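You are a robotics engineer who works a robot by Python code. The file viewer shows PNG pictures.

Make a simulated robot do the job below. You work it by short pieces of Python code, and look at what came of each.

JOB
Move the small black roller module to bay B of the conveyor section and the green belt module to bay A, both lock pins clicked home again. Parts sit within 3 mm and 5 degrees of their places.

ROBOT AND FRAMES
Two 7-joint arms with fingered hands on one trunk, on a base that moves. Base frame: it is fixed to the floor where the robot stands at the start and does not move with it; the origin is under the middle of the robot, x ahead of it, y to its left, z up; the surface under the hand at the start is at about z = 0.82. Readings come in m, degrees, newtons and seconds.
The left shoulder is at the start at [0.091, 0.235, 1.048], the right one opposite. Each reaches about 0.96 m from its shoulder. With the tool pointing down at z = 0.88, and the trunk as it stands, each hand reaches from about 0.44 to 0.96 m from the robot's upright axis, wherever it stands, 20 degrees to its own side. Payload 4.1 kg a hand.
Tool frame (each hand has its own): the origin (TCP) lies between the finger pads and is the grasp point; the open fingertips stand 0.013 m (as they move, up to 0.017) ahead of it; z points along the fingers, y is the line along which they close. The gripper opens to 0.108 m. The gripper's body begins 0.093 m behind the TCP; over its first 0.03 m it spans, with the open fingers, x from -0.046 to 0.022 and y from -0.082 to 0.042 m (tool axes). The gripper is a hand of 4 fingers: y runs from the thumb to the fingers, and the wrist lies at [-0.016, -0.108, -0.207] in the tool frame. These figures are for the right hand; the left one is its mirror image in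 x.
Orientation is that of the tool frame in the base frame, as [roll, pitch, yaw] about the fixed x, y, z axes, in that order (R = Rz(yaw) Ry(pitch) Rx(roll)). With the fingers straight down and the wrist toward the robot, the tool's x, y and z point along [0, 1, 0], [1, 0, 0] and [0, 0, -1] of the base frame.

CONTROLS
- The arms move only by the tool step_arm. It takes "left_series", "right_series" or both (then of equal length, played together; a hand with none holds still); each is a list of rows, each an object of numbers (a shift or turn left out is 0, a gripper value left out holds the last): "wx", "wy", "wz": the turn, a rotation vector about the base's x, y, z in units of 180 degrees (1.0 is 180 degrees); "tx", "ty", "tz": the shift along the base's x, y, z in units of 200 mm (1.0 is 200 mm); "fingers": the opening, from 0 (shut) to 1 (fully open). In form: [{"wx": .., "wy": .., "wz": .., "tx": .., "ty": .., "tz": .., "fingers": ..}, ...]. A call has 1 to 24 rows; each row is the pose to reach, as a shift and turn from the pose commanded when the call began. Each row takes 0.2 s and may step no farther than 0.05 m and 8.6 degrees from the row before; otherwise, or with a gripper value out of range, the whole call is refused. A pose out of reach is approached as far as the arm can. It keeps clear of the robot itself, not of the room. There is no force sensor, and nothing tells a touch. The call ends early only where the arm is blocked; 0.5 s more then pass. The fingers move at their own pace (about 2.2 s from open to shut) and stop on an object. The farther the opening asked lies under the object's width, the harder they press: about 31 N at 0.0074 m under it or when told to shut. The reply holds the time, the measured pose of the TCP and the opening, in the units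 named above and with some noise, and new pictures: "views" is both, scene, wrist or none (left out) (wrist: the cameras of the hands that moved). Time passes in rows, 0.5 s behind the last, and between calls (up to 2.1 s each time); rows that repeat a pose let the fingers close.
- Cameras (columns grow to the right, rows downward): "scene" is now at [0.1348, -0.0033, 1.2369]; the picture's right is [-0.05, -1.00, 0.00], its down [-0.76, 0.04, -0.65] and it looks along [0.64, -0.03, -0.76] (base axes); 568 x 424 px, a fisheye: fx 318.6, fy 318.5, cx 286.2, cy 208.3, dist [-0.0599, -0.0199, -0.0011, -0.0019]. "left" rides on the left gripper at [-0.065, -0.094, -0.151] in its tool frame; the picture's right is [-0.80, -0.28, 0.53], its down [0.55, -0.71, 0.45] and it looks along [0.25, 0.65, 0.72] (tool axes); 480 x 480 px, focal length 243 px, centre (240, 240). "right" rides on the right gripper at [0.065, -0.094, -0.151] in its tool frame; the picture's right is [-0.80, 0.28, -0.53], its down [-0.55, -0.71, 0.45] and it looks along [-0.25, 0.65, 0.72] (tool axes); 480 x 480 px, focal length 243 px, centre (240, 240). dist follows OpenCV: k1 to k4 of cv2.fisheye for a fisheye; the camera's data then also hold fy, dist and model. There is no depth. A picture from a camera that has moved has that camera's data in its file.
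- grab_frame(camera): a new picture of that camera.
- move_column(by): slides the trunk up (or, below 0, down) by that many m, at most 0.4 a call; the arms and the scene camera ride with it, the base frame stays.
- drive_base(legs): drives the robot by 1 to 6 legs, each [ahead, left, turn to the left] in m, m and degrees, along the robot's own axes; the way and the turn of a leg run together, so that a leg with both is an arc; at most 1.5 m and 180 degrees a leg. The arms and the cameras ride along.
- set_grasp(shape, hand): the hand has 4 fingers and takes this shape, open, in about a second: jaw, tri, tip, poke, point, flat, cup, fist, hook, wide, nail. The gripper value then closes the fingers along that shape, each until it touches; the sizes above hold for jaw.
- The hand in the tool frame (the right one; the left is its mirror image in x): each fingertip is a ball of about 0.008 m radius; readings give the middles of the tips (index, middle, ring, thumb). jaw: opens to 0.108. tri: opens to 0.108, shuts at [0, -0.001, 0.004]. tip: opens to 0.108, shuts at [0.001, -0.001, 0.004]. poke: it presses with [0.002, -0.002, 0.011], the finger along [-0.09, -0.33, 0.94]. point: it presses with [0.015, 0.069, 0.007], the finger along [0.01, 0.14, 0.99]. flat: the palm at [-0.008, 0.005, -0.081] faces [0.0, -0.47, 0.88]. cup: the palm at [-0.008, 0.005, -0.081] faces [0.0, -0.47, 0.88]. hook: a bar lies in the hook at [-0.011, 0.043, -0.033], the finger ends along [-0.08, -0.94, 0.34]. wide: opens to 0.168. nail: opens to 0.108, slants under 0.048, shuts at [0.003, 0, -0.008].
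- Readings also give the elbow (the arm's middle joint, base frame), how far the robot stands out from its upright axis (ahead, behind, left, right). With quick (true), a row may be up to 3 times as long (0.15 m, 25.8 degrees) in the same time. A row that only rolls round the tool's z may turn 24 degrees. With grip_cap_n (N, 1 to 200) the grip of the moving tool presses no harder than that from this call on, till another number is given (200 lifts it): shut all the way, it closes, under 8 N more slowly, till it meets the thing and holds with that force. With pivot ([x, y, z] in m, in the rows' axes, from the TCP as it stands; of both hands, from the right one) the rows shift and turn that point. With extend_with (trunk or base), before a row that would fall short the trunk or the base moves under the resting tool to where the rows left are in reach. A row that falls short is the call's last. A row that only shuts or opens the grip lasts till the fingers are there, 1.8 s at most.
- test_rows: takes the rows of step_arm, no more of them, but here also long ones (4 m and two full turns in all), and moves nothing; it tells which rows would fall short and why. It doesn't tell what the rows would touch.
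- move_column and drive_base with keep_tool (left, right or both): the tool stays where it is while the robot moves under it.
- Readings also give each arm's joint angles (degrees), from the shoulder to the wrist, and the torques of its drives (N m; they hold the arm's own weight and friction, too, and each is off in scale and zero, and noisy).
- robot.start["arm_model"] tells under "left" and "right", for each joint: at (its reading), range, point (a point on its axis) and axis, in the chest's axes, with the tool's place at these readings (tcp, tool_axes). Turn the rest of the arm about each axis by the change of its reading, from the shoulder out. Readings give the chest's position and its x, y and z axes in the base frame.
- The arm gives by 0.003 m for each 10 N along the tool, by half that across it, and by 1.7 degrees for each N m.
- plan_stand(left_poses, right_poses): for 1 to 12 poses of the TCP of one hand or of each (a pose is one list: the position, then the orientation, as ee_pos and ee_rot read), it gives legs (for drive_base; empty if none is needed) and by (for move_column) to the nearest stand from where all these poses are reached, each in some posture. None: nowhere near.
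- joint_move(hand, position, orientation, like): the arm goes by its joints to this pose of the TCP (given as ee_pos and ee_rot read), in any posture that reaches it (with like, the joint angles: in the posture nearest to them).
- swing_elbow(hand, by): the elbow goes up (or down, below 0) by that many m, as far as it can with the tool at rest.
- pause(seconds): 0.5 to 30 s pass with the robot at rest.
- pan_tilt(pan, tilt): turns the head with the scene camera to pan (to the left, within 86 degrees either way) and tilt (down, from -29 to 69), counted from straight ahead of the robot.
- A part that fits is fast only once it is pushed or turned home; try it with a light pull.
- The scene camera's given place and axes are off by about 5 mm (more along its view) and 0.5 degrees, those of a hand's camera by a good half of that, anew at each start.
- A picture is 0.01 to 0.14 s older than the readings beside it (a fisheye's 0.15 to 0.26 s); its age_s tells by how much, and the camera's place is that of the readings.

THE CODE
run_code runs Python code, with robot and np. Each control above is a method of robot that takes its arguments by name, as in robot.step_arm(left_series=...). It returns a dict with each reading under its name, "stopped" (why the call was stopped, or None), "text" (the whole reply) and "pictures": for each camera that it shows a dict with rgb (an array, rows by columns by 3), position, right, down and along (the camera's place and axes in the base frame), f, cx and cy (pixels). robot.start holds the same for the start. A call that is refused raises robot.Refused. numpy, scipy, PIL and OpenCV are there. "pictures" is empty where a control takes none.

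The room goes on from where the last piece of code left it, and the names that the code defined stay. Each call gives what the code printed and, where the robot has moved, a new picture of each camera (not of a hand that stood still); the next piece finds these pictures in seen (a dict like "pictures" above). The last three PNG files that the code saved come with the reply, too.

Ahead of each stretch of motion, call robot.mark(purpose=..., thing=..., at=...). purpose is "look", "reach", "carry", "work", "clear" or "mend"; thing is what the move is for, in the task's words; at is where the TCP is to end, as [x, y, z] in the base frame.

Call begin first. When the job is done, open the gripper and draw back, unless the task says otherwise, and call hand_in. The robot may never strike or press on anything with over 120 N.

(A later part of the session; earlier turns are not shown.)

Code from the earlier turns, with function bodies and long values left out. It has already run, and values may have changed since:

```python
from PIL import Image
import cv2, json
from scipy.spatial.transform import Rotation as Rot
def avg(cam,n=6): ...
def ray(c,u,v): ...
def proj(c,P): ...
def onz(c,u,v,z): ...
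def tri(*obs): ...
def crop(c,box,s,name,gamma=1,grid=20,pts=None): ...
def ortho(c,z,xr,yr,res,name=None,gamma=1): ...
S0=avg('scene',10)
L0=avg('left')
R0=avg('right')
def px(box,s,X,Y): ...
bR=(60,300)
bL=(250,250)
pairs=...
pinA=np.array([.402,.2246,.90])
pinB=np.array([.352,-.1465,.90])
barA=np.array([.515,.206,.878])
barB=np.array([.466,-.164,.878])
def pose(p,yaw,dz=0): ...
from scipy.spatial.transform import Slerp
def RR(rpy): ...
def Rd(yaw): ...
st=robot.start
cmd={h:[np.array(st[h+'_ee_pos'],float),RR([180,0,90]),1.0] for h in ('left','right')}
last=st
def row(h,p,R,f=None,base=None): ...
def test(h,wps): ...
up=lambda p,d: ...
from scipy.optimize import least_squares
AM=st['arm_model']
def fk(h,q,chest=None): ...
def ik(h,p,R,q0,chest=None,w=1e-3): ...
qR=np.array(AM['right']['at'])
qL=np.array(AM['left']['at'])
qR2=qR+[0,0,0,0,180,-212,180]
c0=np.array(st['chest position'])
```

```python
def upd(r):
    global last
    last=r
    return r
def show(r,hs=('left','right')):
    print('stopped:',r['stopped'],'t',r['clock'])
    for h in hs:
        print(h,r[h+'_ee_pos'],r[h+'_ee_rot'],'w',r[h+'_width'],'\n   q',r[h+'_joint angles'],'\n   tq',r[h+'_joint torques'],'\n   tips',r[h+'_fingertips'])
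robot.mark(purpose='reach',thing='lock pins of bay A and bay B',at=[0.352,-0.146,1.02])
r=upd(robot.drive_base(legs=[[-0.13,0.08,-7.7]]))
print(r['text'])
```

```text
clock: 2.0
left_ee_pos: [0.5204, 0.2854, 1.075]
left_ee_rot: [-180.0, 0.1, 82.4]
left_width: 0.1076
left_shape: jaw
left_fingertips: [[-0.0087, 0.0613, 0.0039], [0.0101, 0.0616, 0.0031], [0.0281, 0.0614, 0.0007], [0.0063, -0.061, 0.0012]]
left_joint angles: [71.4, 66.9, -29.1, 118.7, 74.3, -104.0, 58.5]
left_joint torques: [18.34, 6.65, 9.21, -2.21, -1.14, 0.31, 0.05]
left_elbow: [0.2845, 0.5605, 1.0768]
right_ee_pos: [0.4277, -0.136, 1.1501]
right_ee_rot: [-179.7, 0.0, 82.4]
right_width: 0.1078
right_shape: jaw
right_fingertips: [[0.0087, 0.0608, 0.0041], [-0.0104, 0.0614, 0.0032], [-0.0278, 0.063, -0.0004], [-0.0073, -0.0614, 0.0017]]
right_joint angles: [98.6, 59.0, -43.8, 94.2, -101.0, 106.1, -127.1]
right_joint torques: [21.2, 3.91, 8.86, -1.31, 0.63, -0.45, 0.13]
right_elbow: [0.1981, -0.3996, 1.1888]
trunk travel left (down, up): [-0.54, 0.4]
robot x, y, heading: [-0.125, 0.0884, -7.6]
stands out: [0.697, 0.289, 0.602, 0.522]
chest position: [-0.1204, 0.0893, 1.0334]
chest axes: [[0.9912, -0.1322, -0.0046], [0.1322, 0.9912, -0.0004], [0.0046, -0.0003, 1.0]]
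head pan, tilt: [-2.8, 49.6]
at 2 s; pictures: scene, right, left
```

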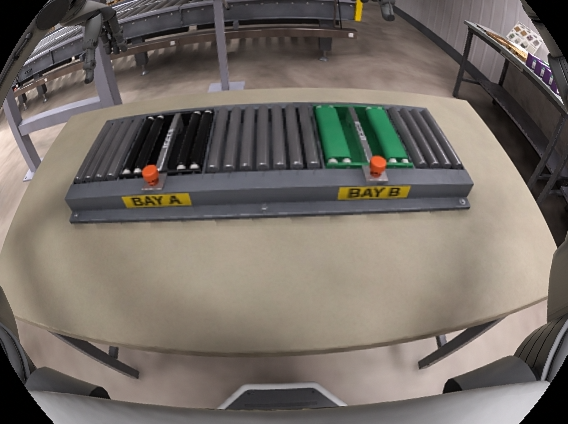

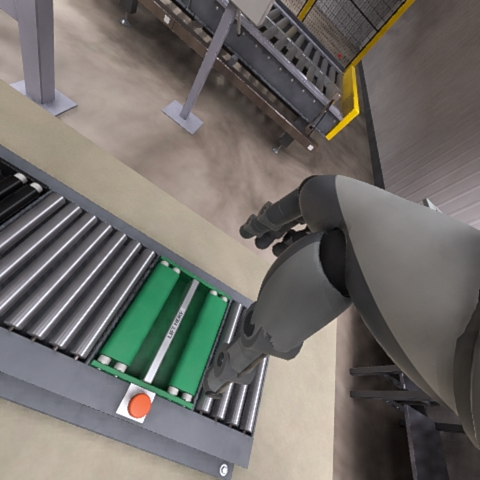

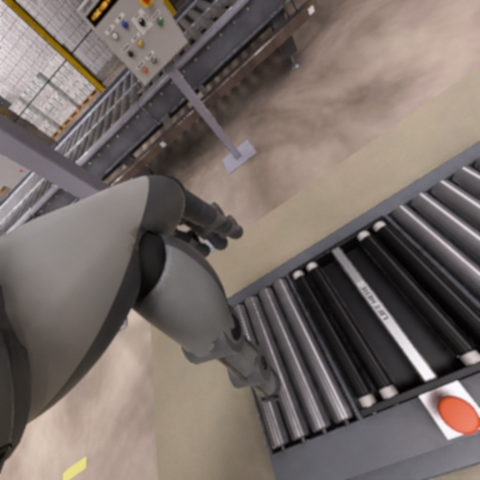

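```python
S1=avg('scene',10);L1=avg('left');R1=avg('right')
crop(R1,(70,240,270,480),5,'a.png',.9,10)
crop(L1,(270,210,480,480),4,'b.png',.8,10)
a=np.hstack([S1['rgb'][150:210,125:185],S1['rgb'][140:200,345:405]])
crop(a,(0,0,120,60),12,'c.png',.8,10)
```

```text
at 2 s; pictures: a.png, b.png, c.png
```

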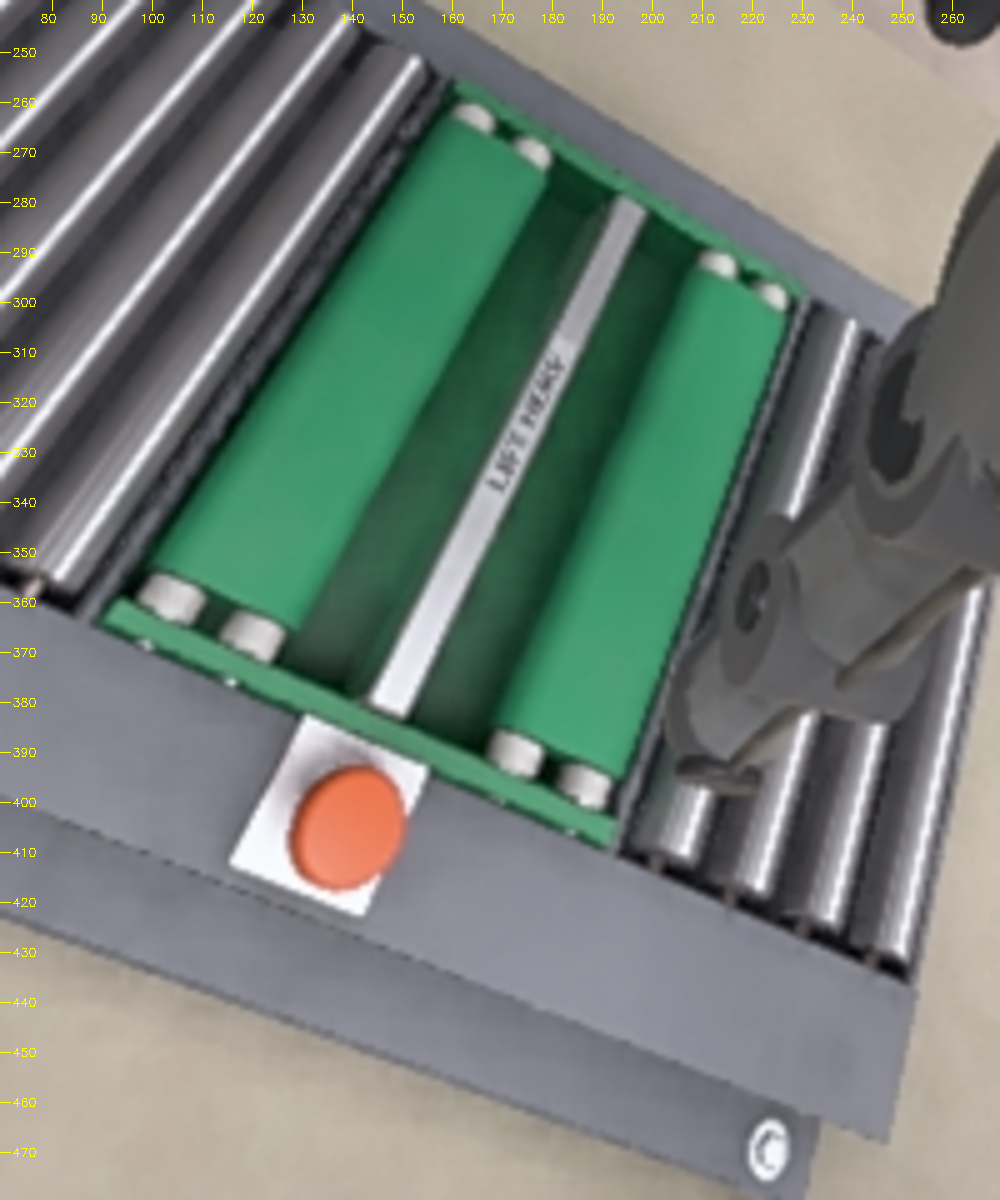

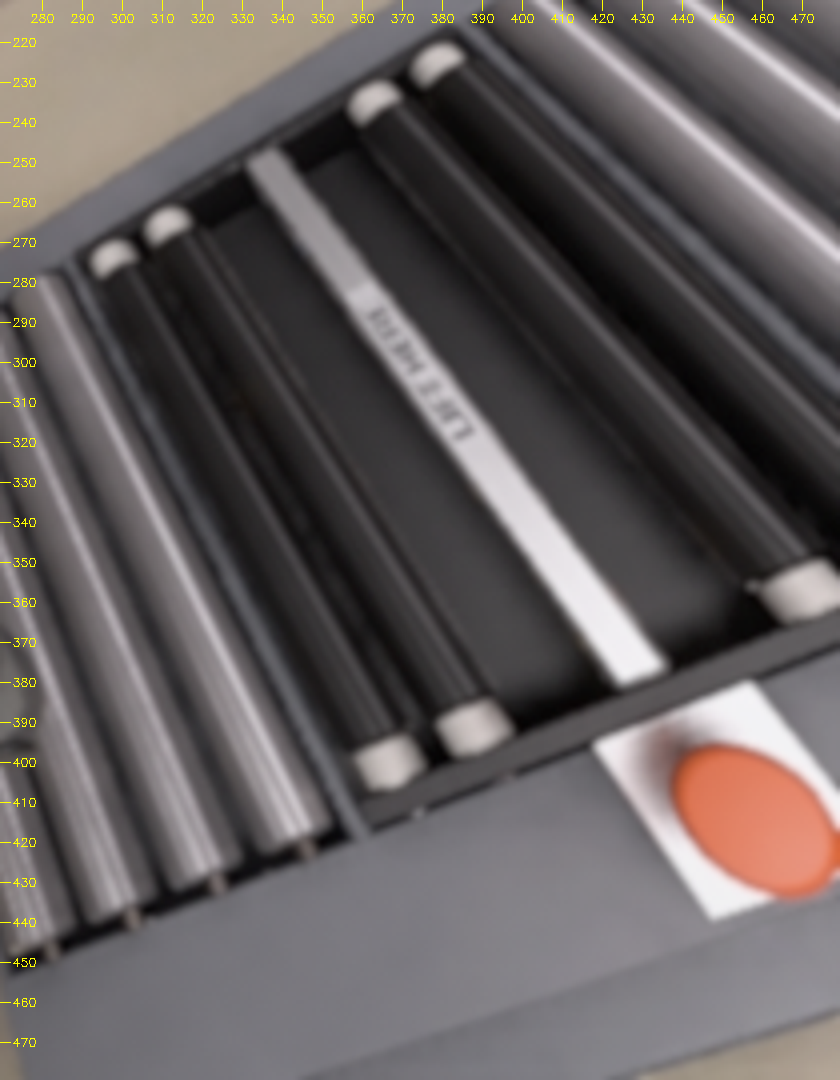

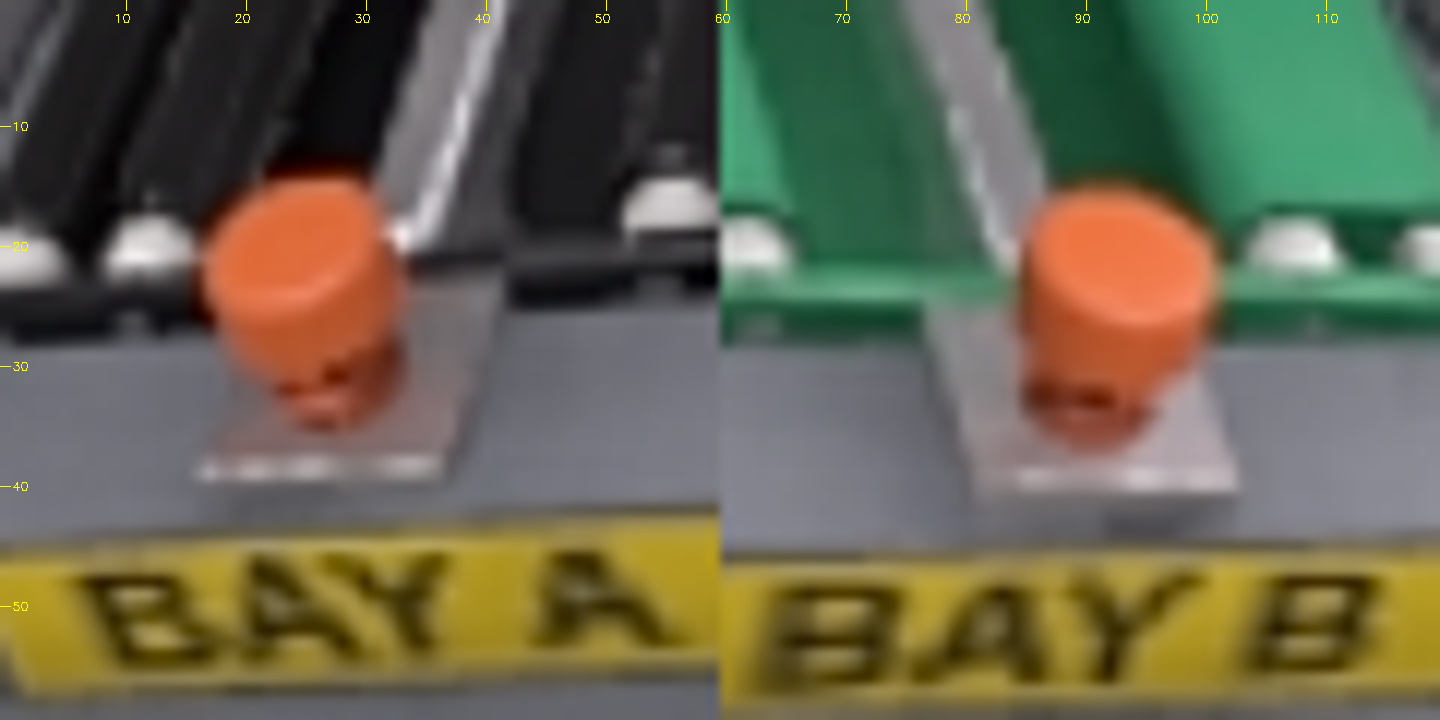

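```python
bR1=(70,240);bL1=(270,210)
print('pinB',*tri((R1,*px(bR1,5,348,826)),(S0,388.3,239.3),(S1,*px((345-60,140),12,1122,256))))
print('pinA',*tri((L1,*px(bL1,4,755,820)),(S0,121.7,219),(S1,*px((125,150),12,297,246))))
print('tabB nl',*tri((R1,*px(bR1,5,229,862)),(S0,370.5,260.3),(S1,*px((285,140),12,975,478))))
print('tabB nr',*tri((R1,*px(bR1,5,364,916)),(S0,397.5,261),(S1,*px((285,140),12,1240,478))))
print('tabA nl',*tri((L1,*px(bL1,4,713,921)),(S0,114.5,237),(S1,*px((125,150),12,195,468))))
print('tabA fr',*tri((L1,*px(bL1,4,752,680)),(S0,143,220.7),(S1,*px((125,150),12,505,280))))
print('G bar far',*tri((R1,*px(bR1,5,634,201)),(R0,*px(bR,5,497,317))))
print('K bar far',*tri((L1,*px(bL1,4,262,152)),(L0,*px(bL,5,683,288))))
for h in ('left','right'): cmd[h]=[np.array(last[h+'_ee_pos']),Rd(82.4),1.0]
st=dict(st);st['chest axes']=last['chest axes'];st['chest position']=last['chest position']
for h,q0,yaw in (('right',qR2,172.3),('left',qL,-7.7)):
    for n,p in (('pre',up(pinB if h=='right' else pinA,.1)),('pin',pinB if h=='right' else pinA),('barB',barB),('barA',barA),('barB^',up(barB,.12)),('barA^',up(barA,.12))):
        q,e,m=ik(h,p,Rd(yaw),q0)
        print(h,n,q.round(0),round(e,4),round(m),fk(h,q)[2][3].round(2))
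```

```text
pinB [ 0.3484 -0.1465  0.9139] [array([-2.2, -1.9]), array([1.4, 0.5]), array([ 1.1, -0.3])]
pinA [0.3953 0.22   0.9163] [array([-0.6, -0. ]), array([-0.1,  0.7]), array([ 0.3, -0.6])]
tabB nl [ 0.3358 -0.1258  0.8868] [array([-2.7, -2. ]), array([1.5, 0. ]), array([1.5, 0. ])]
tabB nr [ 0.3309 -0.1643  0.8863] [array([-2.8, -2.2]), array([1.8, 0.3]), array([ 1.4, -0.2])]
tabA nl [0.3826 0.2414 0.8905] [array([-0.9,  0.9]), array([-0.1,  0.4]), array([ 0.7, -0.6])]
tabA fr [0.4128 0.1981 0.8892] [array([-0.7,  0.6]), array([0.1, 0.7]), array([ 0.4, -0.8])]
G bar far [ 0.5596 -0.1818  0.8748] [array([0.1, 0. ]), array([-0.1, -0.1])]
K bar far [0.6054 0.1907 0.8804] [array([-0.7,  0.4]), array([ 1. , -0.3])]
right pre [ 72.  71. -37. 121. 121. -77. -19.] 0.0 23 [ 0.13 -0.48  1.09]
right pin [ 60.  70. -40. 127. 111. -70. -22.] 0.0 17 [ 0.12 -0.49  1.03]
right barB [ 68.  60. -50. 103. 111. -73. -36.] 0.0 41 [ 0.18 -0.45  1.03]
right barA [ 88.  18. -64.  80.  94. -63. -13.] 0.0 41 [ 0.32 -0.18  1.05]
right barB^ [ 81.  62. -49.  97. 120. -80. -33.] 0.0 35 [ 0.19 -0.44  1.1 ]
right barA^ [ 98.  19. -58.  75. 102. -70. -13.] 0.0 42 [ 0.31 -0.17  1.12]
left pre [ 69.  75. -34. 120. 124. -79. -24.] 0.0 24 [0.25 0.59 1.09]
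left pin [ 57.  73. -37. 125. 114. -72. -27.] 0.0 19 [0.24 0.61 1.03]
left barB [ 87.  22. -64.  84.  95. -63. -13.] 0.0 45 [0.38 0.26 1.04]
left barA [ 67.  63. -48. 102. 112. -74. -39.] 0.0 41 [0.3  0.55 1.03]
left barB^ [ 97.  23. -59.  79. 104. -70. -13.] 0.0 45 [0.37 0.25 1.12]
left barA^ [ 80.  65. -49.  96. 122. -82. -36.] 0.0 33 [0.3  0.53 1.1 ]
at 2 s; pictures: none, as the robot has not moved
```

```python
def path(start,wps,vmax=.04,wmax=7.5,ease=True,n=None):
    # start=(p,R,f); wps list of (p,R,f); smooth timing along the polyline
    K=[start]+list(wps)
    c=[max(np.linalg.norm(np.array(b[0])-a[0])/vmax,np.degrees((b[1]*a[1].inv()).magnitude())/wmax,1e-3) for a,b in zip(K,K[1:])]
    T=np.r_[0,np.cumsum(c)]
    if n is None: n=max(int(np.ceil(T[-1]*(1.25 if ease else 1))),1)
    u=np.arange(1,n+1)/n
    if ease:
        a=.2;v=1/(1-a)
        u=np.where(u<a,v*u*u/(2*a),np.where(u>1-a,1-v*(1-u)**2/(2*a),v*(u-a/2)))
    s=np.clip(u*T[-1],0,T[-1])
    sl=Slerp(T,Rot.concatenate([k[1] for k in K]))
    Pp=np.array([k[0] for k in K]);F=[k[2] for k in K]
    return [(np.array([np.interp(x,T,Pp[:,i]) for i in range(3)]),sl(x),float(np.interp(x,T,F))) for x in s]
def play(views=None,**kw):
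    tr={h:kw.pop(h) for h in ('left','right') if h in kw}
    n=max(len(t) for t in tr.values())
    for h in tr: tr[h]=tr[h]+[tr[h][-1]]*(n-len(tr[h]))
    for i in range(0,n,24):
        a={h+'_series':[row(h,*x) for x in tr[h][i:i+24]] for h in tr}
        if views: a['views']=views
        r=upd(robot.step_arm(**a,**kw))
        for h in tr: cmd[h]=list(tr[h][i:i+24][-1])
        if r['stopped']:
            print('STOPPED',r['text']);break
    return r
def go(h,wps,**kw): return path(tuple(cmd[h]),wps,**kw)
W=lambda w:w/.108
pinA=np.array([.396,.220,.914]);pinB=np.array([.348,-.147,.914])
YL,YR=-7.7,172.3
robot.mark(purpose='reach',thing='lock pin of bay B',at=up(pinB,.075).tolist())
r=upd(robot.joint_move(hand='right',position=up(pinB,.075).tolist(),orientation=[180,0,YR],like=[68,71,-38,123,118,-75,-20]))
cmd['right']=[up(pinB,.075),Rd(YR),1.0]
robot.mark(purpose='reach',thing='lock pin of bay A',at=up(pinA,.075).tolist())
r=play(left=go('left',[(up(pinA,.075),Rd(YL),W(.055))]))
show(r)
```

```text
stopped: None t 11.7
left [0.3943, 0.2211, 0.99] [-180.0, 0.1, -7.6] w 0.0553 
   q [56.3, 61.7, -14.1, 122.8, 115.5, -92.8, -14.6] 
   tq [17.29, 8.65, 8.35, -1.12, -0.41, 0.66, 0.08] 
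   tips [[-0.0078, 0.0347, 0.0048], [0.0108, 0.035, 0.0041], [0.0265, 0.0361, 0.0004], [0.003, -0.0358, 0.0028]]
right [0.3478, -0.1473, 0.9902] [-179.9, 0.3, 172.4] w 0.1079 
   q [69.2, 71.3, -35.2, 123.8, 119.7, -76.4, -18.1] 
   tq [18.57, 6.95, 9.94, -0.36, -0.1, 0.76, 0.14] 
   tips [[0.0087, 0.0608, 0.0041], [-0.0104, 0.0614, 0.0032], [-0.0278, 0.063, -0.0004], [-0.0073, -0.0614, 0.0017]]
at 12 s; pictures: scene, right, left
```

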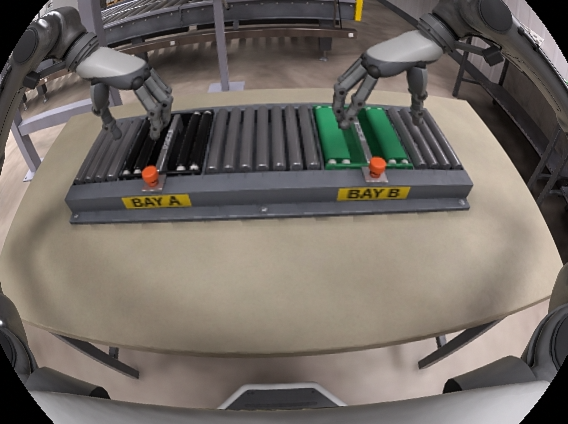

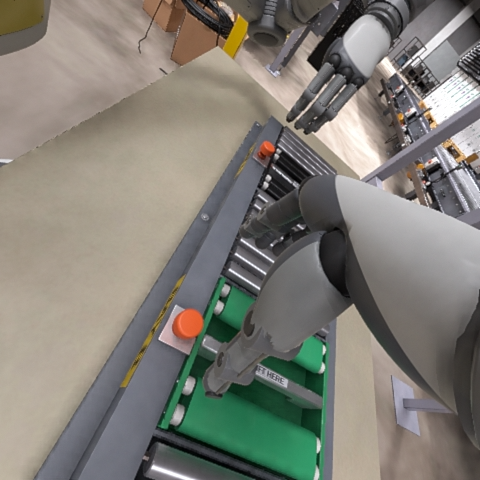

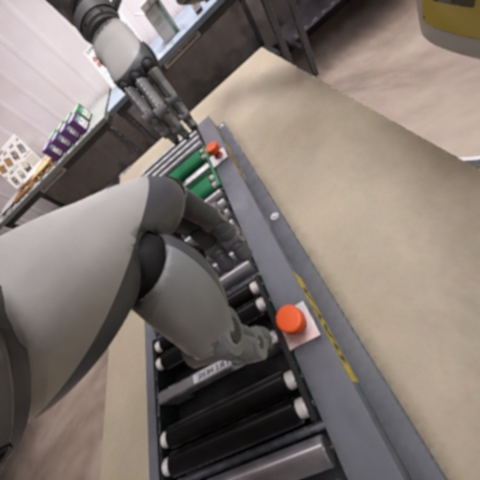

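```python
S2=avg('scene',6);L2=avg('left',8);R2=avg('right',8)
crop(R2,(135,265,245,445),7,'a.png',.9,10)
crop(L2,(240,270,350,440),7,'b.png',.8,10)
a=np.hstack([L2['rgb'][115:175,185:245],R2['rgb'][115:175,235:295]])
crop(a,(0,0,120,60),12,'c.png',.8,10)
```

```text
at 12 s; pictures: a.png, b.png, c.png
```

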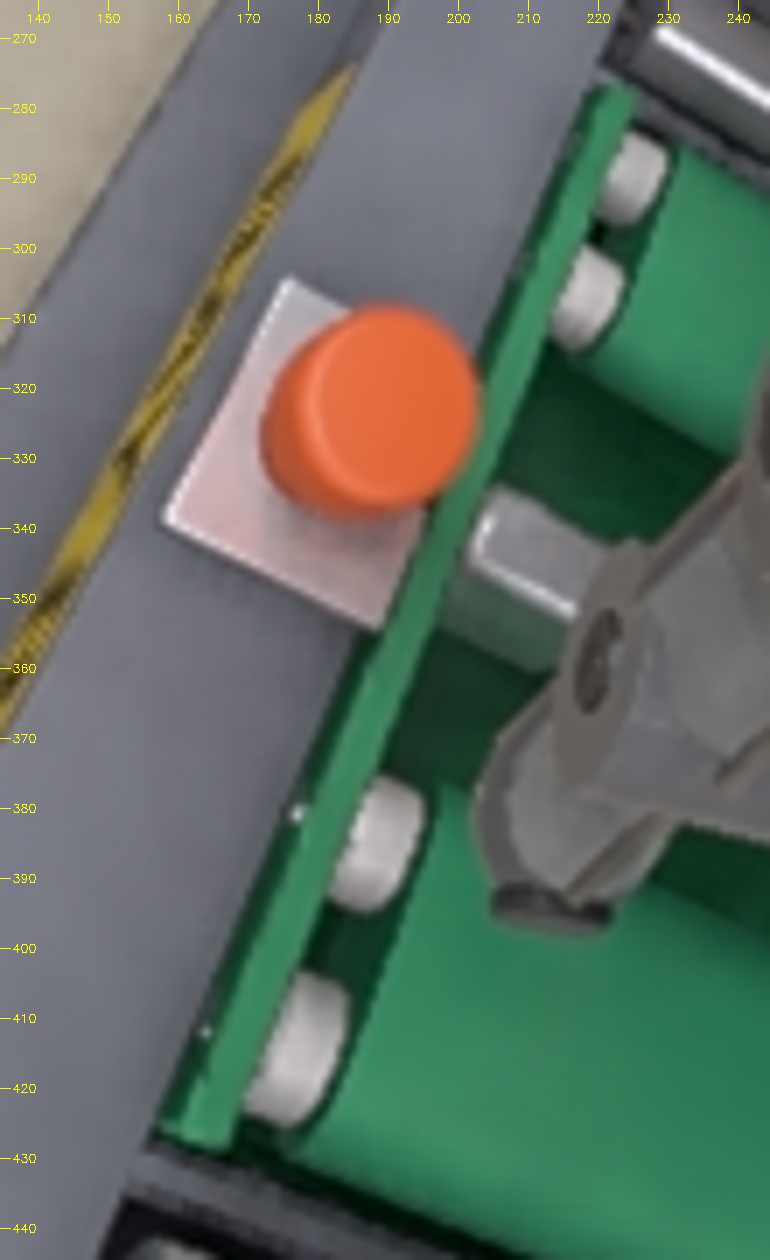

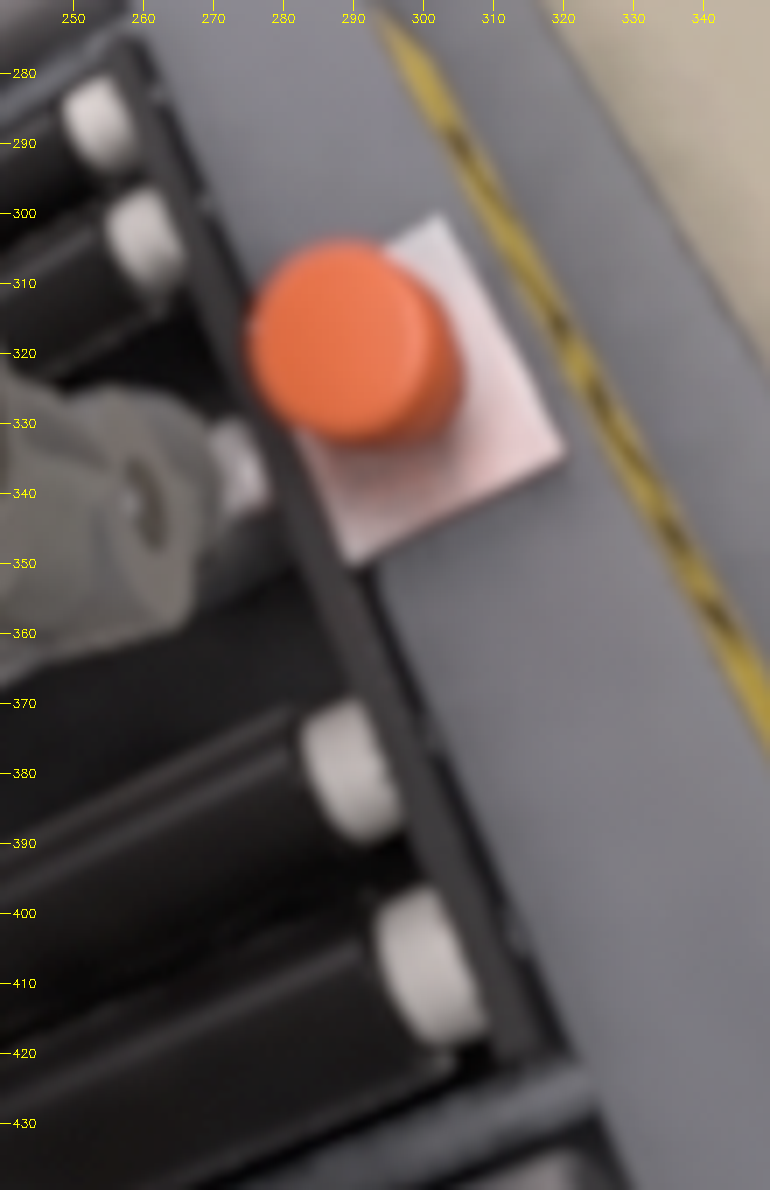

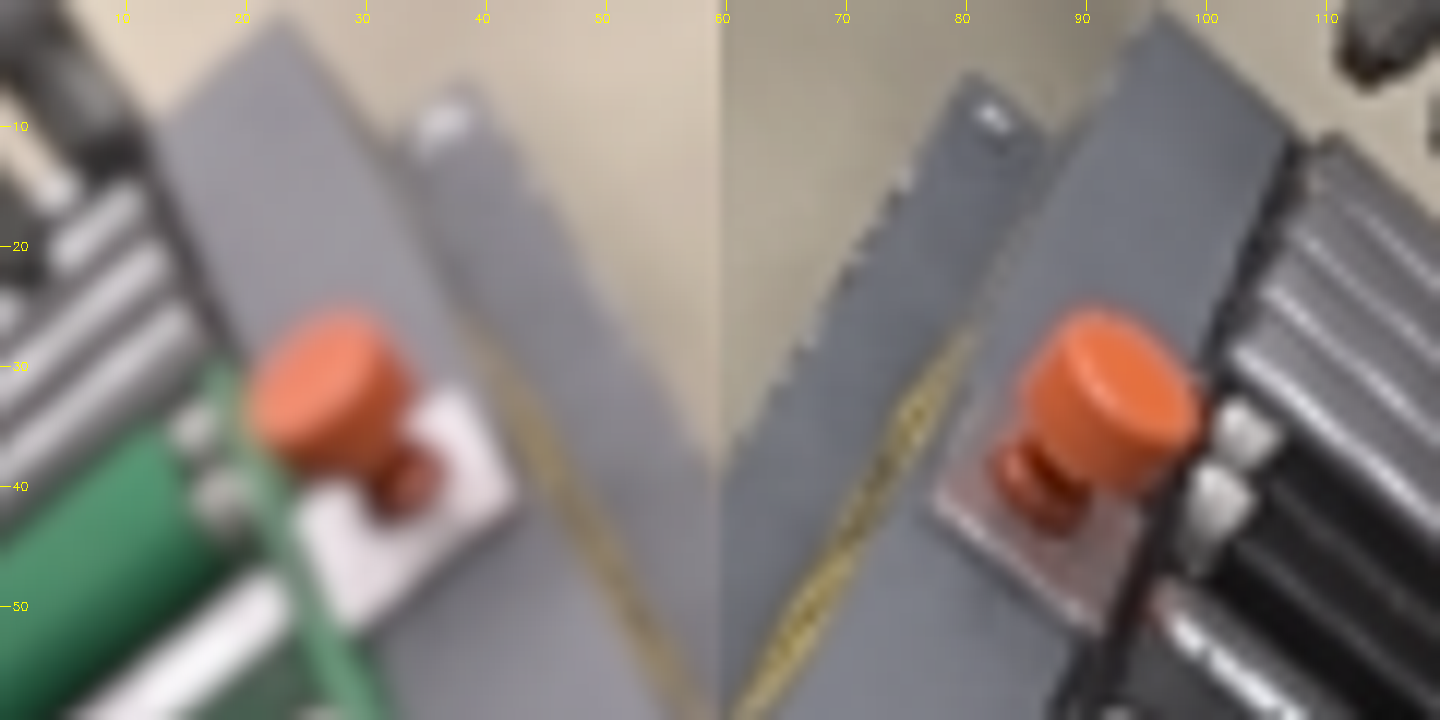

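```python
V=dict(S0=S0,S1=S1,L0=L0,L1=L1,L2=L2,R0=R0,R1=R1,R2=R2)
OBS=[]
def ob(v,n,uv,s=.6): OBS.append((v,n,np.array(uv,float),s))
b=(135,265)
for n,xy in dict(tBnl=(288,276),tBnr=(162,517),tBfr=(381,631),kB=(393,405)).items(): ob('R2',n,px(b,7,*xy),.5)
b=(240,270)
for n,xy in dict(tAnr=(439,214),tAnl=(567,455),tAfl=(351,567),kA=(338,340)).items(): ob('L2',n,px(b,7,*xy),.5)
for n,xy in dict(kB=(320,378),tBnl=(520,495),tBnr=(455,385),fNR=(283,10),bolt3=(442,122)).items(): ob('L2',n,px((185,115),12,*xy),.8)
for n,xy in dict(kA=(1130,380),tAnr=(935,497),fNL=(1160,8),bolt1=(992,117)).items(): ob('R2',n,px((175,115),12,*xy),.8)
for n,xy in dict(kB=(348,826),tBnl=(229,862),tBnr=(364,916),tBfl=(305,713),tBfr=(431,768),Gfar=(634,201),Gnear=(386,711),fNR=(888,1143),bolt3=(768,1150)).items(): ob('R1',n,px(bR1,5,*xy))
for n,xy in dict(kA=(755,820),tAnl=(713,921),tAfr=(752,680),tAfl=(592,745),Kfar=(262,152),Knear=(645,677)).items(): ob('L1',n,px(bL1,4,*xy),.8)
for n,uv in dict(kB=(388.3,239.3),kA=(121.7,219),tBnl=(370.5,260.3),tBnr=(397.5,261),tBfl=(368.5,238),tAnl=(114.5,237),tAnr=(134.5,240.3),tAfr=(143,220.7),fNL=(45.5,229),fNR=(498.5,265.5),bolt1=(55.5,247.3),bolt2=(245.5,277),bolt3=(481.5,283),Knear=(133.7,215.5)).items(): ob('S0',n,uv)
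for n,xy in dict(kB=(1122,256),tBnl=(975,478),tBnr=(1240,478),tBfl=(922,305)).items(): ob('S1',n,px((285,140),12,*xy))
for n,xy in dict(kA=(297,246),tAnl=(195,468),tAnr=(443,465),tAfr=(505,280)).items(): ob('S1',n,px((125,150),12,*xy))
for nm,k in (('Gfar','G bar far'),('Glf','G label far'),('Gln','G label near'),('fFR','frame FR'),('Kfar','K bar far'),('Klf','K label far'),('Kln','K label near')):
    (c1,u1,v1),(c2,u2,v2)=pairs[k]; ob('R0' if c1 is R0 else 'L0',nm,(u1,v1));ob('S0',nm,(u2,v2))
def blob(c,u,v,r=4):
    g=c['rgb'].astype(float).mean(2);u0,v0=int(round(u)),int(round(v));p=g[v0-r:v0+r+1,u0-r:u0+r+1]
    w=np.clip(p-np.median(p)-6,0,None);Y,X=np.mgrid[-r:r+1,-r:r+1];return u0+(w*X).sum()/w.sum(),v0+(w*Y).sum()/w.sum()
ob('R2','bolt2',blob(R2,205,217),1);ob('L2','bolt2',blob(L2,275,215),1);ob('S1','bolt2',blob(S1,264,208),1);ob('S1','bolt3',blob(S1,462,202),1)
def corr(c,e):
    M=np.array([c['right'],c['down'],c['along']]).T
    d=dict(c);d['position']=np.array(c['position'])+M@e[:3];M=M@Rot.from_rotvec(e[3:]).as_matrix()
    d['right'],d['down'],d['along']=M.T;return d
def BA():
    global E,PT,EV
    names=sorted({o[1] for o in OBS});vs=sorted(V)
    P0=np.array([tri(*[(V[v],*uv) for v,m,uv,s in OBS if m==n])[0] for n in names])
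    sg=dict(S=np.r_[.004,.004,.006,[np.radians(.4)]*3],L=np.r_[[.0025]*3,[np.radians(.25)]*3]);sg['R']=sg['L']
    sv=np.r_[[.0005]*3,[np.radians(.07)]*3]
    def un(x): return {k:x[6*i:6*i+6]*sg[k] for i,k in enumerate('SLR')},{v:x[18+6*i:24+6*i]*sv for i,v in enumerate(vs)},dict(zip(names,P0+x[18+6*len(vs):].reshape(-1,3)*.01))
    def f(x):
        E,EV,PT=un(x);C={v:corr(V[v],E[v[0]]+EV[v]) for v in vs}
        r=[(proj(C[v],PT[n])[0]-uv)/s for v,n,uv,s in OBS]
        ex=[(PT['kA'][2]-PT['kB'][2])/.0003]+[(PT[n][2]-PT['tBnl'][2])/.0004 for n in names if n[:2] in('tA','tB')]+[(PT[n][2]-PT['Gfar'][2])/.0005 for n in names if n in('Gnear','Glf','Gln','Kfar','Knear','Klf','Kln')]
        return np.r_[np.ravel(r),x[:18+6*len(vs)],ex]
    s=least_squares(f,np.zeros(18+6*len(vs)+3*len(names)),loss='soft_l1')
    E,EV,PT=un(s.x)
    r=s.fun[:2*len(OBS)].reshape(-1,2)
    print('rms',r.std(),[(o[0],o[1],x.round(1)) for o,x in zip(OBS,r) if np.abs(x).max()>1.8])
    for k in E: print(k,E[k][:3]*1000,np.degrees(E[k][3:]))
    for n in names: print(n,PT[n])
BA()
```

```text
rms 0.41953176285543314 []
S [ 4.9872  2.7103 -3.3457] [-0.3728  0.1674 -0.2057]
L [-1.3271 -0.2019  2.8693] [-0.1398 -0.2113 -0.1096]
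R [ 1.2819 -1.2129  0.3617] [-0.0015  0.079  -0.0267]
Gfar [ 0.5605 -0.1826  0.8778]
Glf [ 0.4998 -0.175   0.8779]
Gln [ 0.44   -0.1672  0.8778]
Gnear [ 0.3773 -0.159   0.8778]
Kfar [0.6088 0.1938 0.8778]
Klf [0.5476 0.203  0.8779]
Kln [0.4882 0.2106 0.8778]
Knear [0.4261 0.2175 0.8778]
bolt1 [0.3881 0.4142 0.8352]
bolt2 [0.3406 0.0373 0.8351]
bolt3 [ 0.292  -0.337   0.8364]
fFR [ 0.5668 -0.3936  0.8679]
fNL [0.4047 0.4262 0.8711]
fNR [ 0.3022 -0.3589  0.8708]
kA [0.3975 0.221  0.9046]
kB [ 0.349  -0.1547  0.9046]
tAfl [0.4205 0.2386 0.877 ]
tAfr [0.4155 0.1982 0.8769]
tAnl [0.3842 0.2431 0.877 ]
tAnr [0.3788 0.2034 0.877 ]
tBfl [ 0.3717 -0.1376  0.8769]
tBfr [ 0.3668 -0.1776  0.877 ]
tBnl [ 0.3355 -0.1332  0.877 ]
tBnr [ 0.3303 -0.1725  0.877 ]
at 12 s; pictures: none, as the robot has not moved
```

```python
def C(v): return corr(V[v],E[v[0]]+EV[v])
def circ(p,r,z,n=24): t=np.arange(n)*2*np.pi/n;return np.c_[p[0]+r*np.cos(t),p[1]+r*np.sin(t),np.full(n,z)]
def knob(p): return np.r_[circ(p,.013,p[2]),circ(p,.013,p[2]-.014)]
crop(R2,(160,295,220,355),8,'a1.png',.9,10,proj(C('R2'),knob(PT['kB'])))
crop(R2,(250,130,290,170),12,'a2.png',.9,10,proj(C('R2'),np.r_[knob(PT['kA'])[::2],circ(PT['kA'],.009,.877,8)]))
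crop(S0,(368,225,408,265),12,'a3.png',.9,10,proj(C('S0'),np.r_[knob(PT['kB'])[::2],circ(PT['kB'],.009,.877,8)]))
Image.fromarray(np.hstack([np.array(Image.open(f'a{i}.png')) for i in (1,2,3)])).save('a.png')
th=np.radians(-7.4);ax=np.array([np.cos(th),np.sin(th),0]);ey=np.array([-np.sin(th),np.cos(th),0]);ez=np.array([0,0,1.])
cA=(PT['Kfar']+PT['Knear'])/2;cB=(PT['Gfar']+PT['Gnear'])/2
print(cA,cB,(cA-cB)@ax,(cA-cB)@ey,(PT['kA']-cA)@ax,(PT['kA']-cA)@ey,(PT['kB']-cB)@ax,(PT['kB']-cB)@ey)
def orth(c,o,z,ar=(-.16,.13),er=(-.11,.11),res=.0003,gamma=.8,name=None):
    A=np.arange(ar[1],ar[0],-res);B=np.arange(er[1],er[0],-res);X,Y=np.meshgrid(A,B,indexing='ij')
    Q=np.array([o[0],o[1],z])+X.reshape(-1,1)*ax+Y.reshape(-1,1)*ey
    uv=proj(c,Q).reshape(*X.shape,2).astype(np.float32)
    b=cv2.remap((255*(c['rgb']/255.)**gamma).astype(np.uint8),uv[...,0],uv[...,1],cv2.INTER_CUBIC)
    for x in np.arange(np.ceil(ar[0]/.02)*.02,ar[1],.02):
        r=int(round((ar[1]-x)/res));cv2.line(b,(0,r),(12,r),(255,255,0),1);cv2.putText(b,'%d'%round(x*1000),(14,r+4),0,.4,(255,255,0),1)
    for y in np.arange(np.ceil(er[0]/.02)*.02,er[1],.02):
        r=int(round((er[1]-y)/res));cv2.line(b,(r,0),(r,12),(255,255,0),1);cv2.putText(b,'%d'%round(y*1000),(r-10,24),0,.4,(255,255,0),1)
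    if name: Image.fromarray(b).save(name)
    return b
Image.fromarray(np.hstack([orth(C('L1'),cA,.878,gamma=.6),orth(C('R1'),cB,.878)])).save('b.png')
```

```text
[0.5175 0.2056 0.8778] [ 0.4689 -0.1708  0.8778] -0.00031624452264375063 0.3796069899505991 -0.12096520441027231 -0.0002091703699161801 -0.12100036968461218 0.0005278135690544728
at 12 s; pictures: a3.png, a.png, b.png
```

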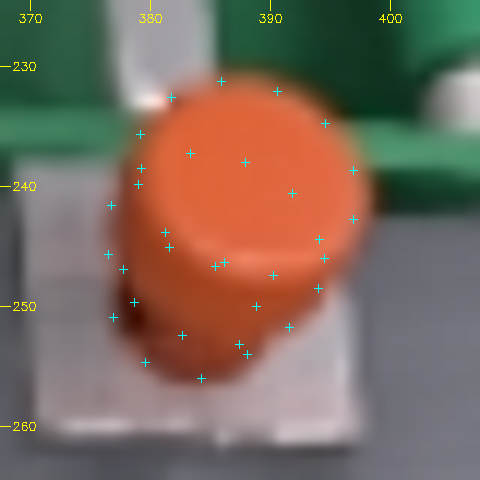

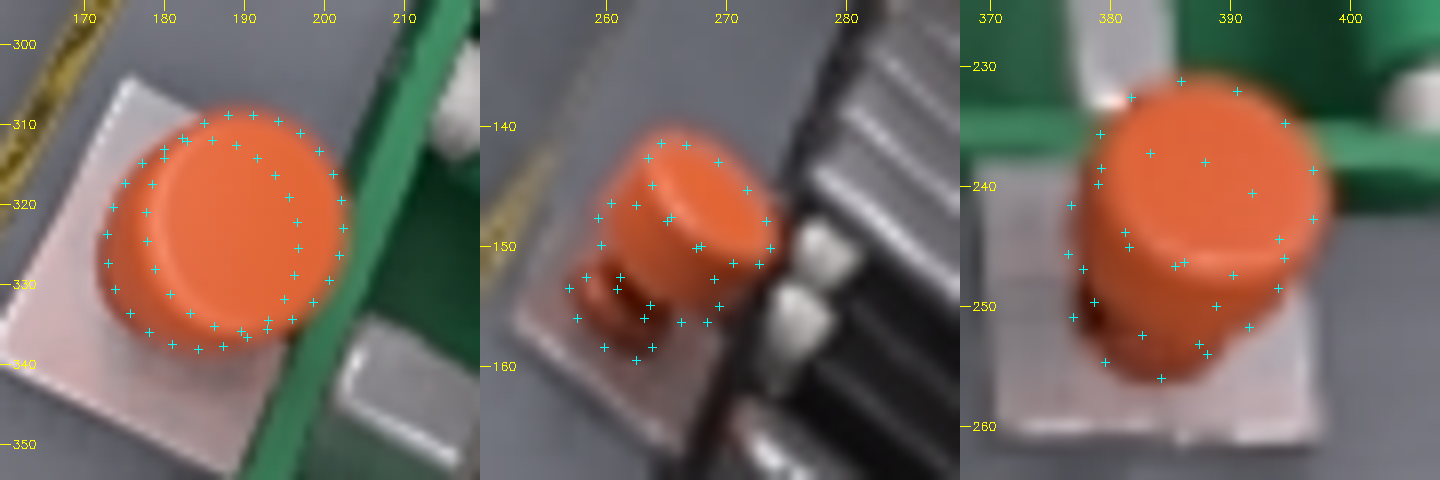

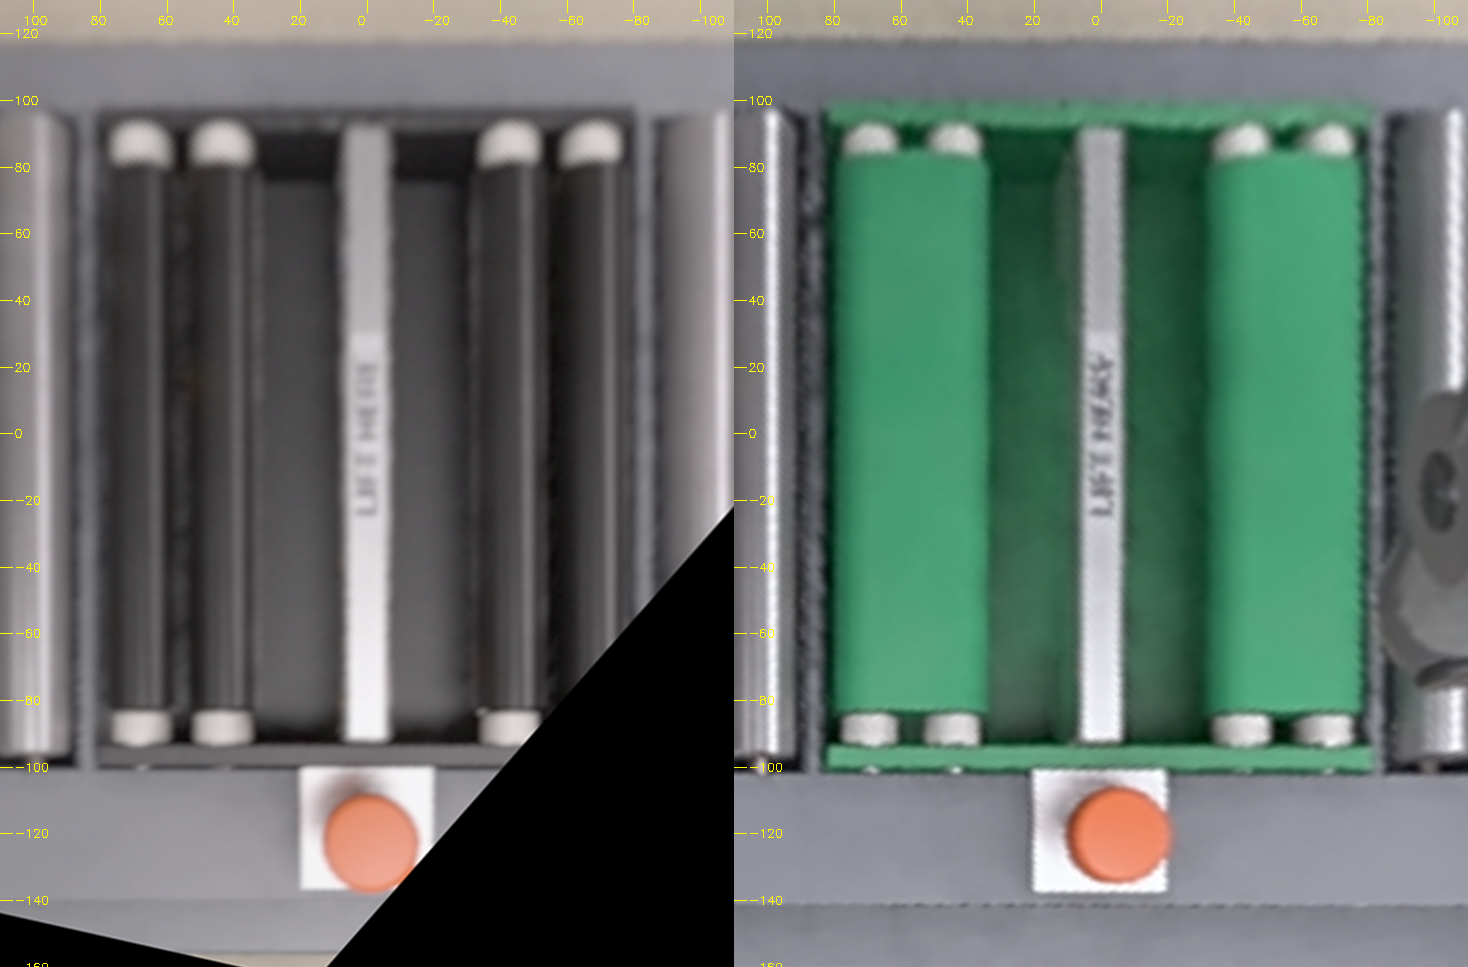

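```python
YL,YR=-7.4,172.6
kA=PT['kA'].copy();kB=PT['kB'].copy()
gA=kA-0.001*ax;gA[2]=.8995;gB=kB-0.001*ax;gB[2]=.8995
# commanded-minus-measured offsets
def off(h): return cmd[h][0]-np.array(last[h+'_ee_pos'])
print(off('left'),off('right'))
cmd['left'][0]=cmd['left'][0]
oL=np.array([.0012,-.0008,-.0008]);oR=np.array([0,0,-.001])
robot.mark(purpose='reach',thing='both lock pins',at=gA.tolist())
tl=go('left',[(up(gA,.035)+oL,Rd(YL),W(.05)),(gA+oL,Rd(YL),W(.05))],n=8)
tr=go('right',[(up(gB,.035)+oR,Rd(YR),W(.05)),(gB+oR,Rd(YR),W(.05))],n=8)
r=play(left=tl,right=tr);show(r);print(gA,gB)
```

```text
[ 0.0017 -0.0011 -0.001 ] [ 0.0002  0.0003 -0.0012]
stopped: None t 13.8
left [0.3982, 0.22, 0.9008] [-180.0, 0.1, -7.6] w 0.0496 
   q [45.5, 60.1, -17.3, 126.9, 106.5, -87.7, -19.8] 
   tq [16.45, 8.68, 8.77, 0.3, -0.38, 0.6, 0.05] 
   tips [[-0.0081, 0.032, 0.003], [0.0097, 0.0332, 0.0046], [0.0267, 0.034, -0.0001], [0.0026, -0.0335, 0.003]]
right [0.3479, -0.1544, 0.8986] [-179.9, 0.3, 172.4] w 0.0479 
   q [58.8, 71.2, -38.5, 127.9, 110.9, -70.2, -22.0] 
   tq [17.71, 9.24, 10.47, 1.07, -0.17, 0.76, 0.32] 
   tips [[0.0075, 0.0308, 0.0046], [-0.01, 0.0318, 0.0034], [-0.0275, 0.0339, 0.0008], [-0.0026, -0.0305, 0.0036]]
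[0.3965 0.2211 0.8995] [ 0.348  -0.1546  0.8995]
at 14 s; pictures: scene, right, left
```

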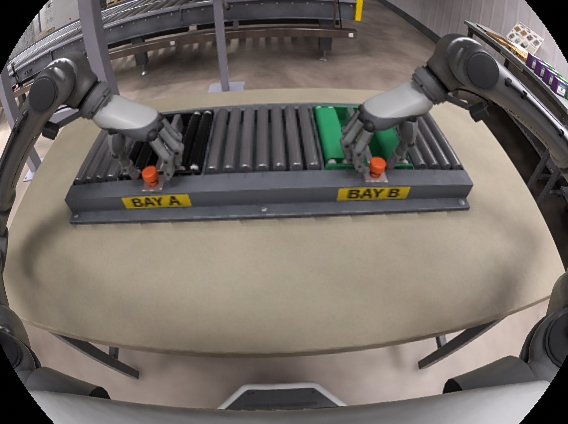

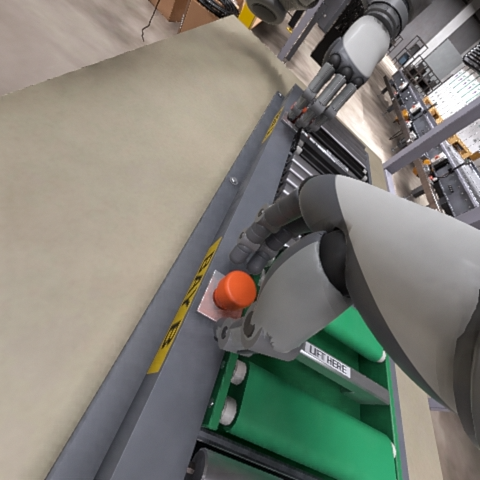

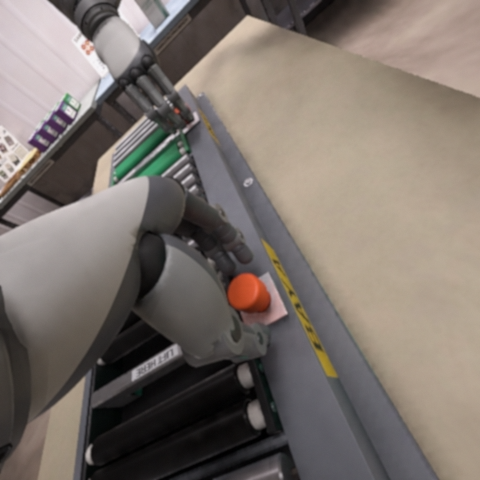

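```python
L3=avg('left',6);R3=avg('right',6)
def CC(c,k): return corr(c,E[k])
def tips(h,r=None):
    r=r or last
    return np.array(r[h+'_ee_pos'])+RR(r[h+'_ee_rot']).apply(np.array(r[h+'_fingertips']))
def side(names,out): Image.fromarray(np.hstack([np.array(Image.open(n)) for n in names])).save(out)
crop(L3,(200,230,310,370),6,'a1.png',.8,10,proj(CC(L3,'L'),np.r_[knob(kA)[::2],tips('left')]))
crop(R3,(180,230,290,370),6,'a2.png',.8,10,proj(CC(R3,'R'),np.r_[knob(kB)[::2],tips('right')]))
side(['a1.png','a2.png'],'a.png')
import os
for n in ('a1.png','a2.png'): os.remove(n)
for i in range(4):
    r=robot.grab_frame(camera='left');print(r.get('left_ee_pos'),r.get('right_ee_pos'),r['pictures']['left']['position'])
print(r['text'])
```

```text
None None [0.3446 0.3214 1.051 ]
None None [0.3446 0.3214 1.051 ]
None None [0.3446 0.3214 1.051 ]
None None [0.3446 0.3214 1.051 ]
taken
at 14 s; pictures: a.png
```

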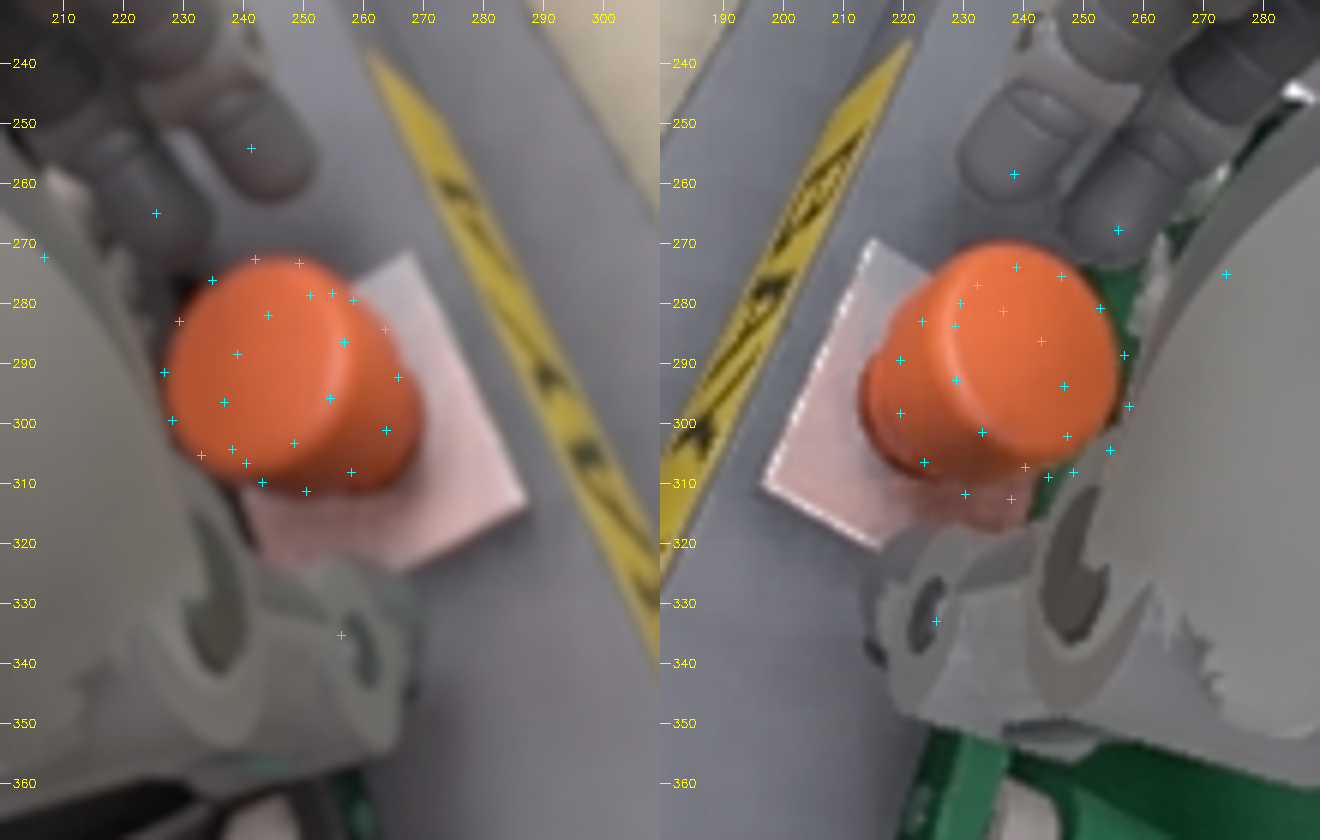

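```python
def hold(h,f,n=1): return [(cmd[h][0],cmd[h][1],f)]*n
def sh(h,d,f=None,n=None,**kw): return go(h,[(cmd[h][0]+np.array(d),cmd[h][1],cmd[h][2] if f is None else f)],n=n,**kw)
robot.mark(purpose='reach',thing='both lock pins',at=gA.tolist())
r=play(left=hold('left',W(.016),2),right=hold('right',W(.016),2));show(r)
rg=r
robot.mark(purpose='work',thing='pull both lock pins',at=up(gA,.014).tolist())
r=play(left=sh('left',[0,0,.014],n=4),right=sh('right',[0,0,.014],n=4));show(r);print(off('left'),off('right'))
```

```text
stopped: None t 15.5
left [0.397, 0.2197, 0.901] [-179.9, 0.1, -7.6] w 0.021 
   q [45.5, 60.1, -17.3, 126.8, 106.5, -87.8, -19.9] 
   tq [15.92, 8.58, 9.13, 0.5, -0.12, 1.2, 0.05] 
   tips [[-0.0079, 0.0167, 0.0046], [0.01, 0.0176, 0.0036], [0.0275, 0.014, -0.0005], [0.0, -0.0174, 0.0016]]
right [0.3484, -0.1547, 0.8991] [-179.8, 0.3, 172.4] w 0.0181 
   q [58.9, 71.2, -38.5, 127.8, 111.0, -70.2, -22.0] 
   tq [17.81, 7.42, 9.62, 1.81, 0.15, 1.03, 0.19] 
   tips [[0.0084, 0.0173, 0.0043], [-0.01, 0.0158, 0.0048], [-0.0267, 0.011, -0.0001], [0.0001, -0.0184, 0.0019]]
stopped: None t 16.8
left [0.3975, 0.2211, 0.9184] [179.9, -0.1, -7.6] w 0.0196 
   q [47.4, 60.6, -16.5, 126.6, 108.2, -88.4, -18.7] 
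   tq [16.75, 8.82, 9.88, -0.32, -0.21, 1.11, 0.09] 
   tips [[-0.0077, 0.0147, 0.0044], [0.0091, 0.0152, 0.0032], [0.0273, 0.0118, -0.0001], [0.0002, -0.0182, 0.0036]]
right [0.3482, -0.1554, 0.9147] [180.0, 0.3, 172.4] w 0.0176 
   q [60.3, 71.4, -37.5, 127.5, 112.6, -71.2, -21.3] 
   tq [18.62, 8.19, 10.43, 0.21, 0.04, 0.88, 0.3] 
   tips [[0.0101, 0.0161, 0.0046], [-0.0094, 0.016, 0.0047], [-0.0276, 0.0093, 0.0003], [-0.0006, -0.0202, 0.0027]]
[ 0.0002 -0.0008 -0.0057] [-0.0002  0.0008 -0.0022]
at 17 s; pictures: scene, right, left
```

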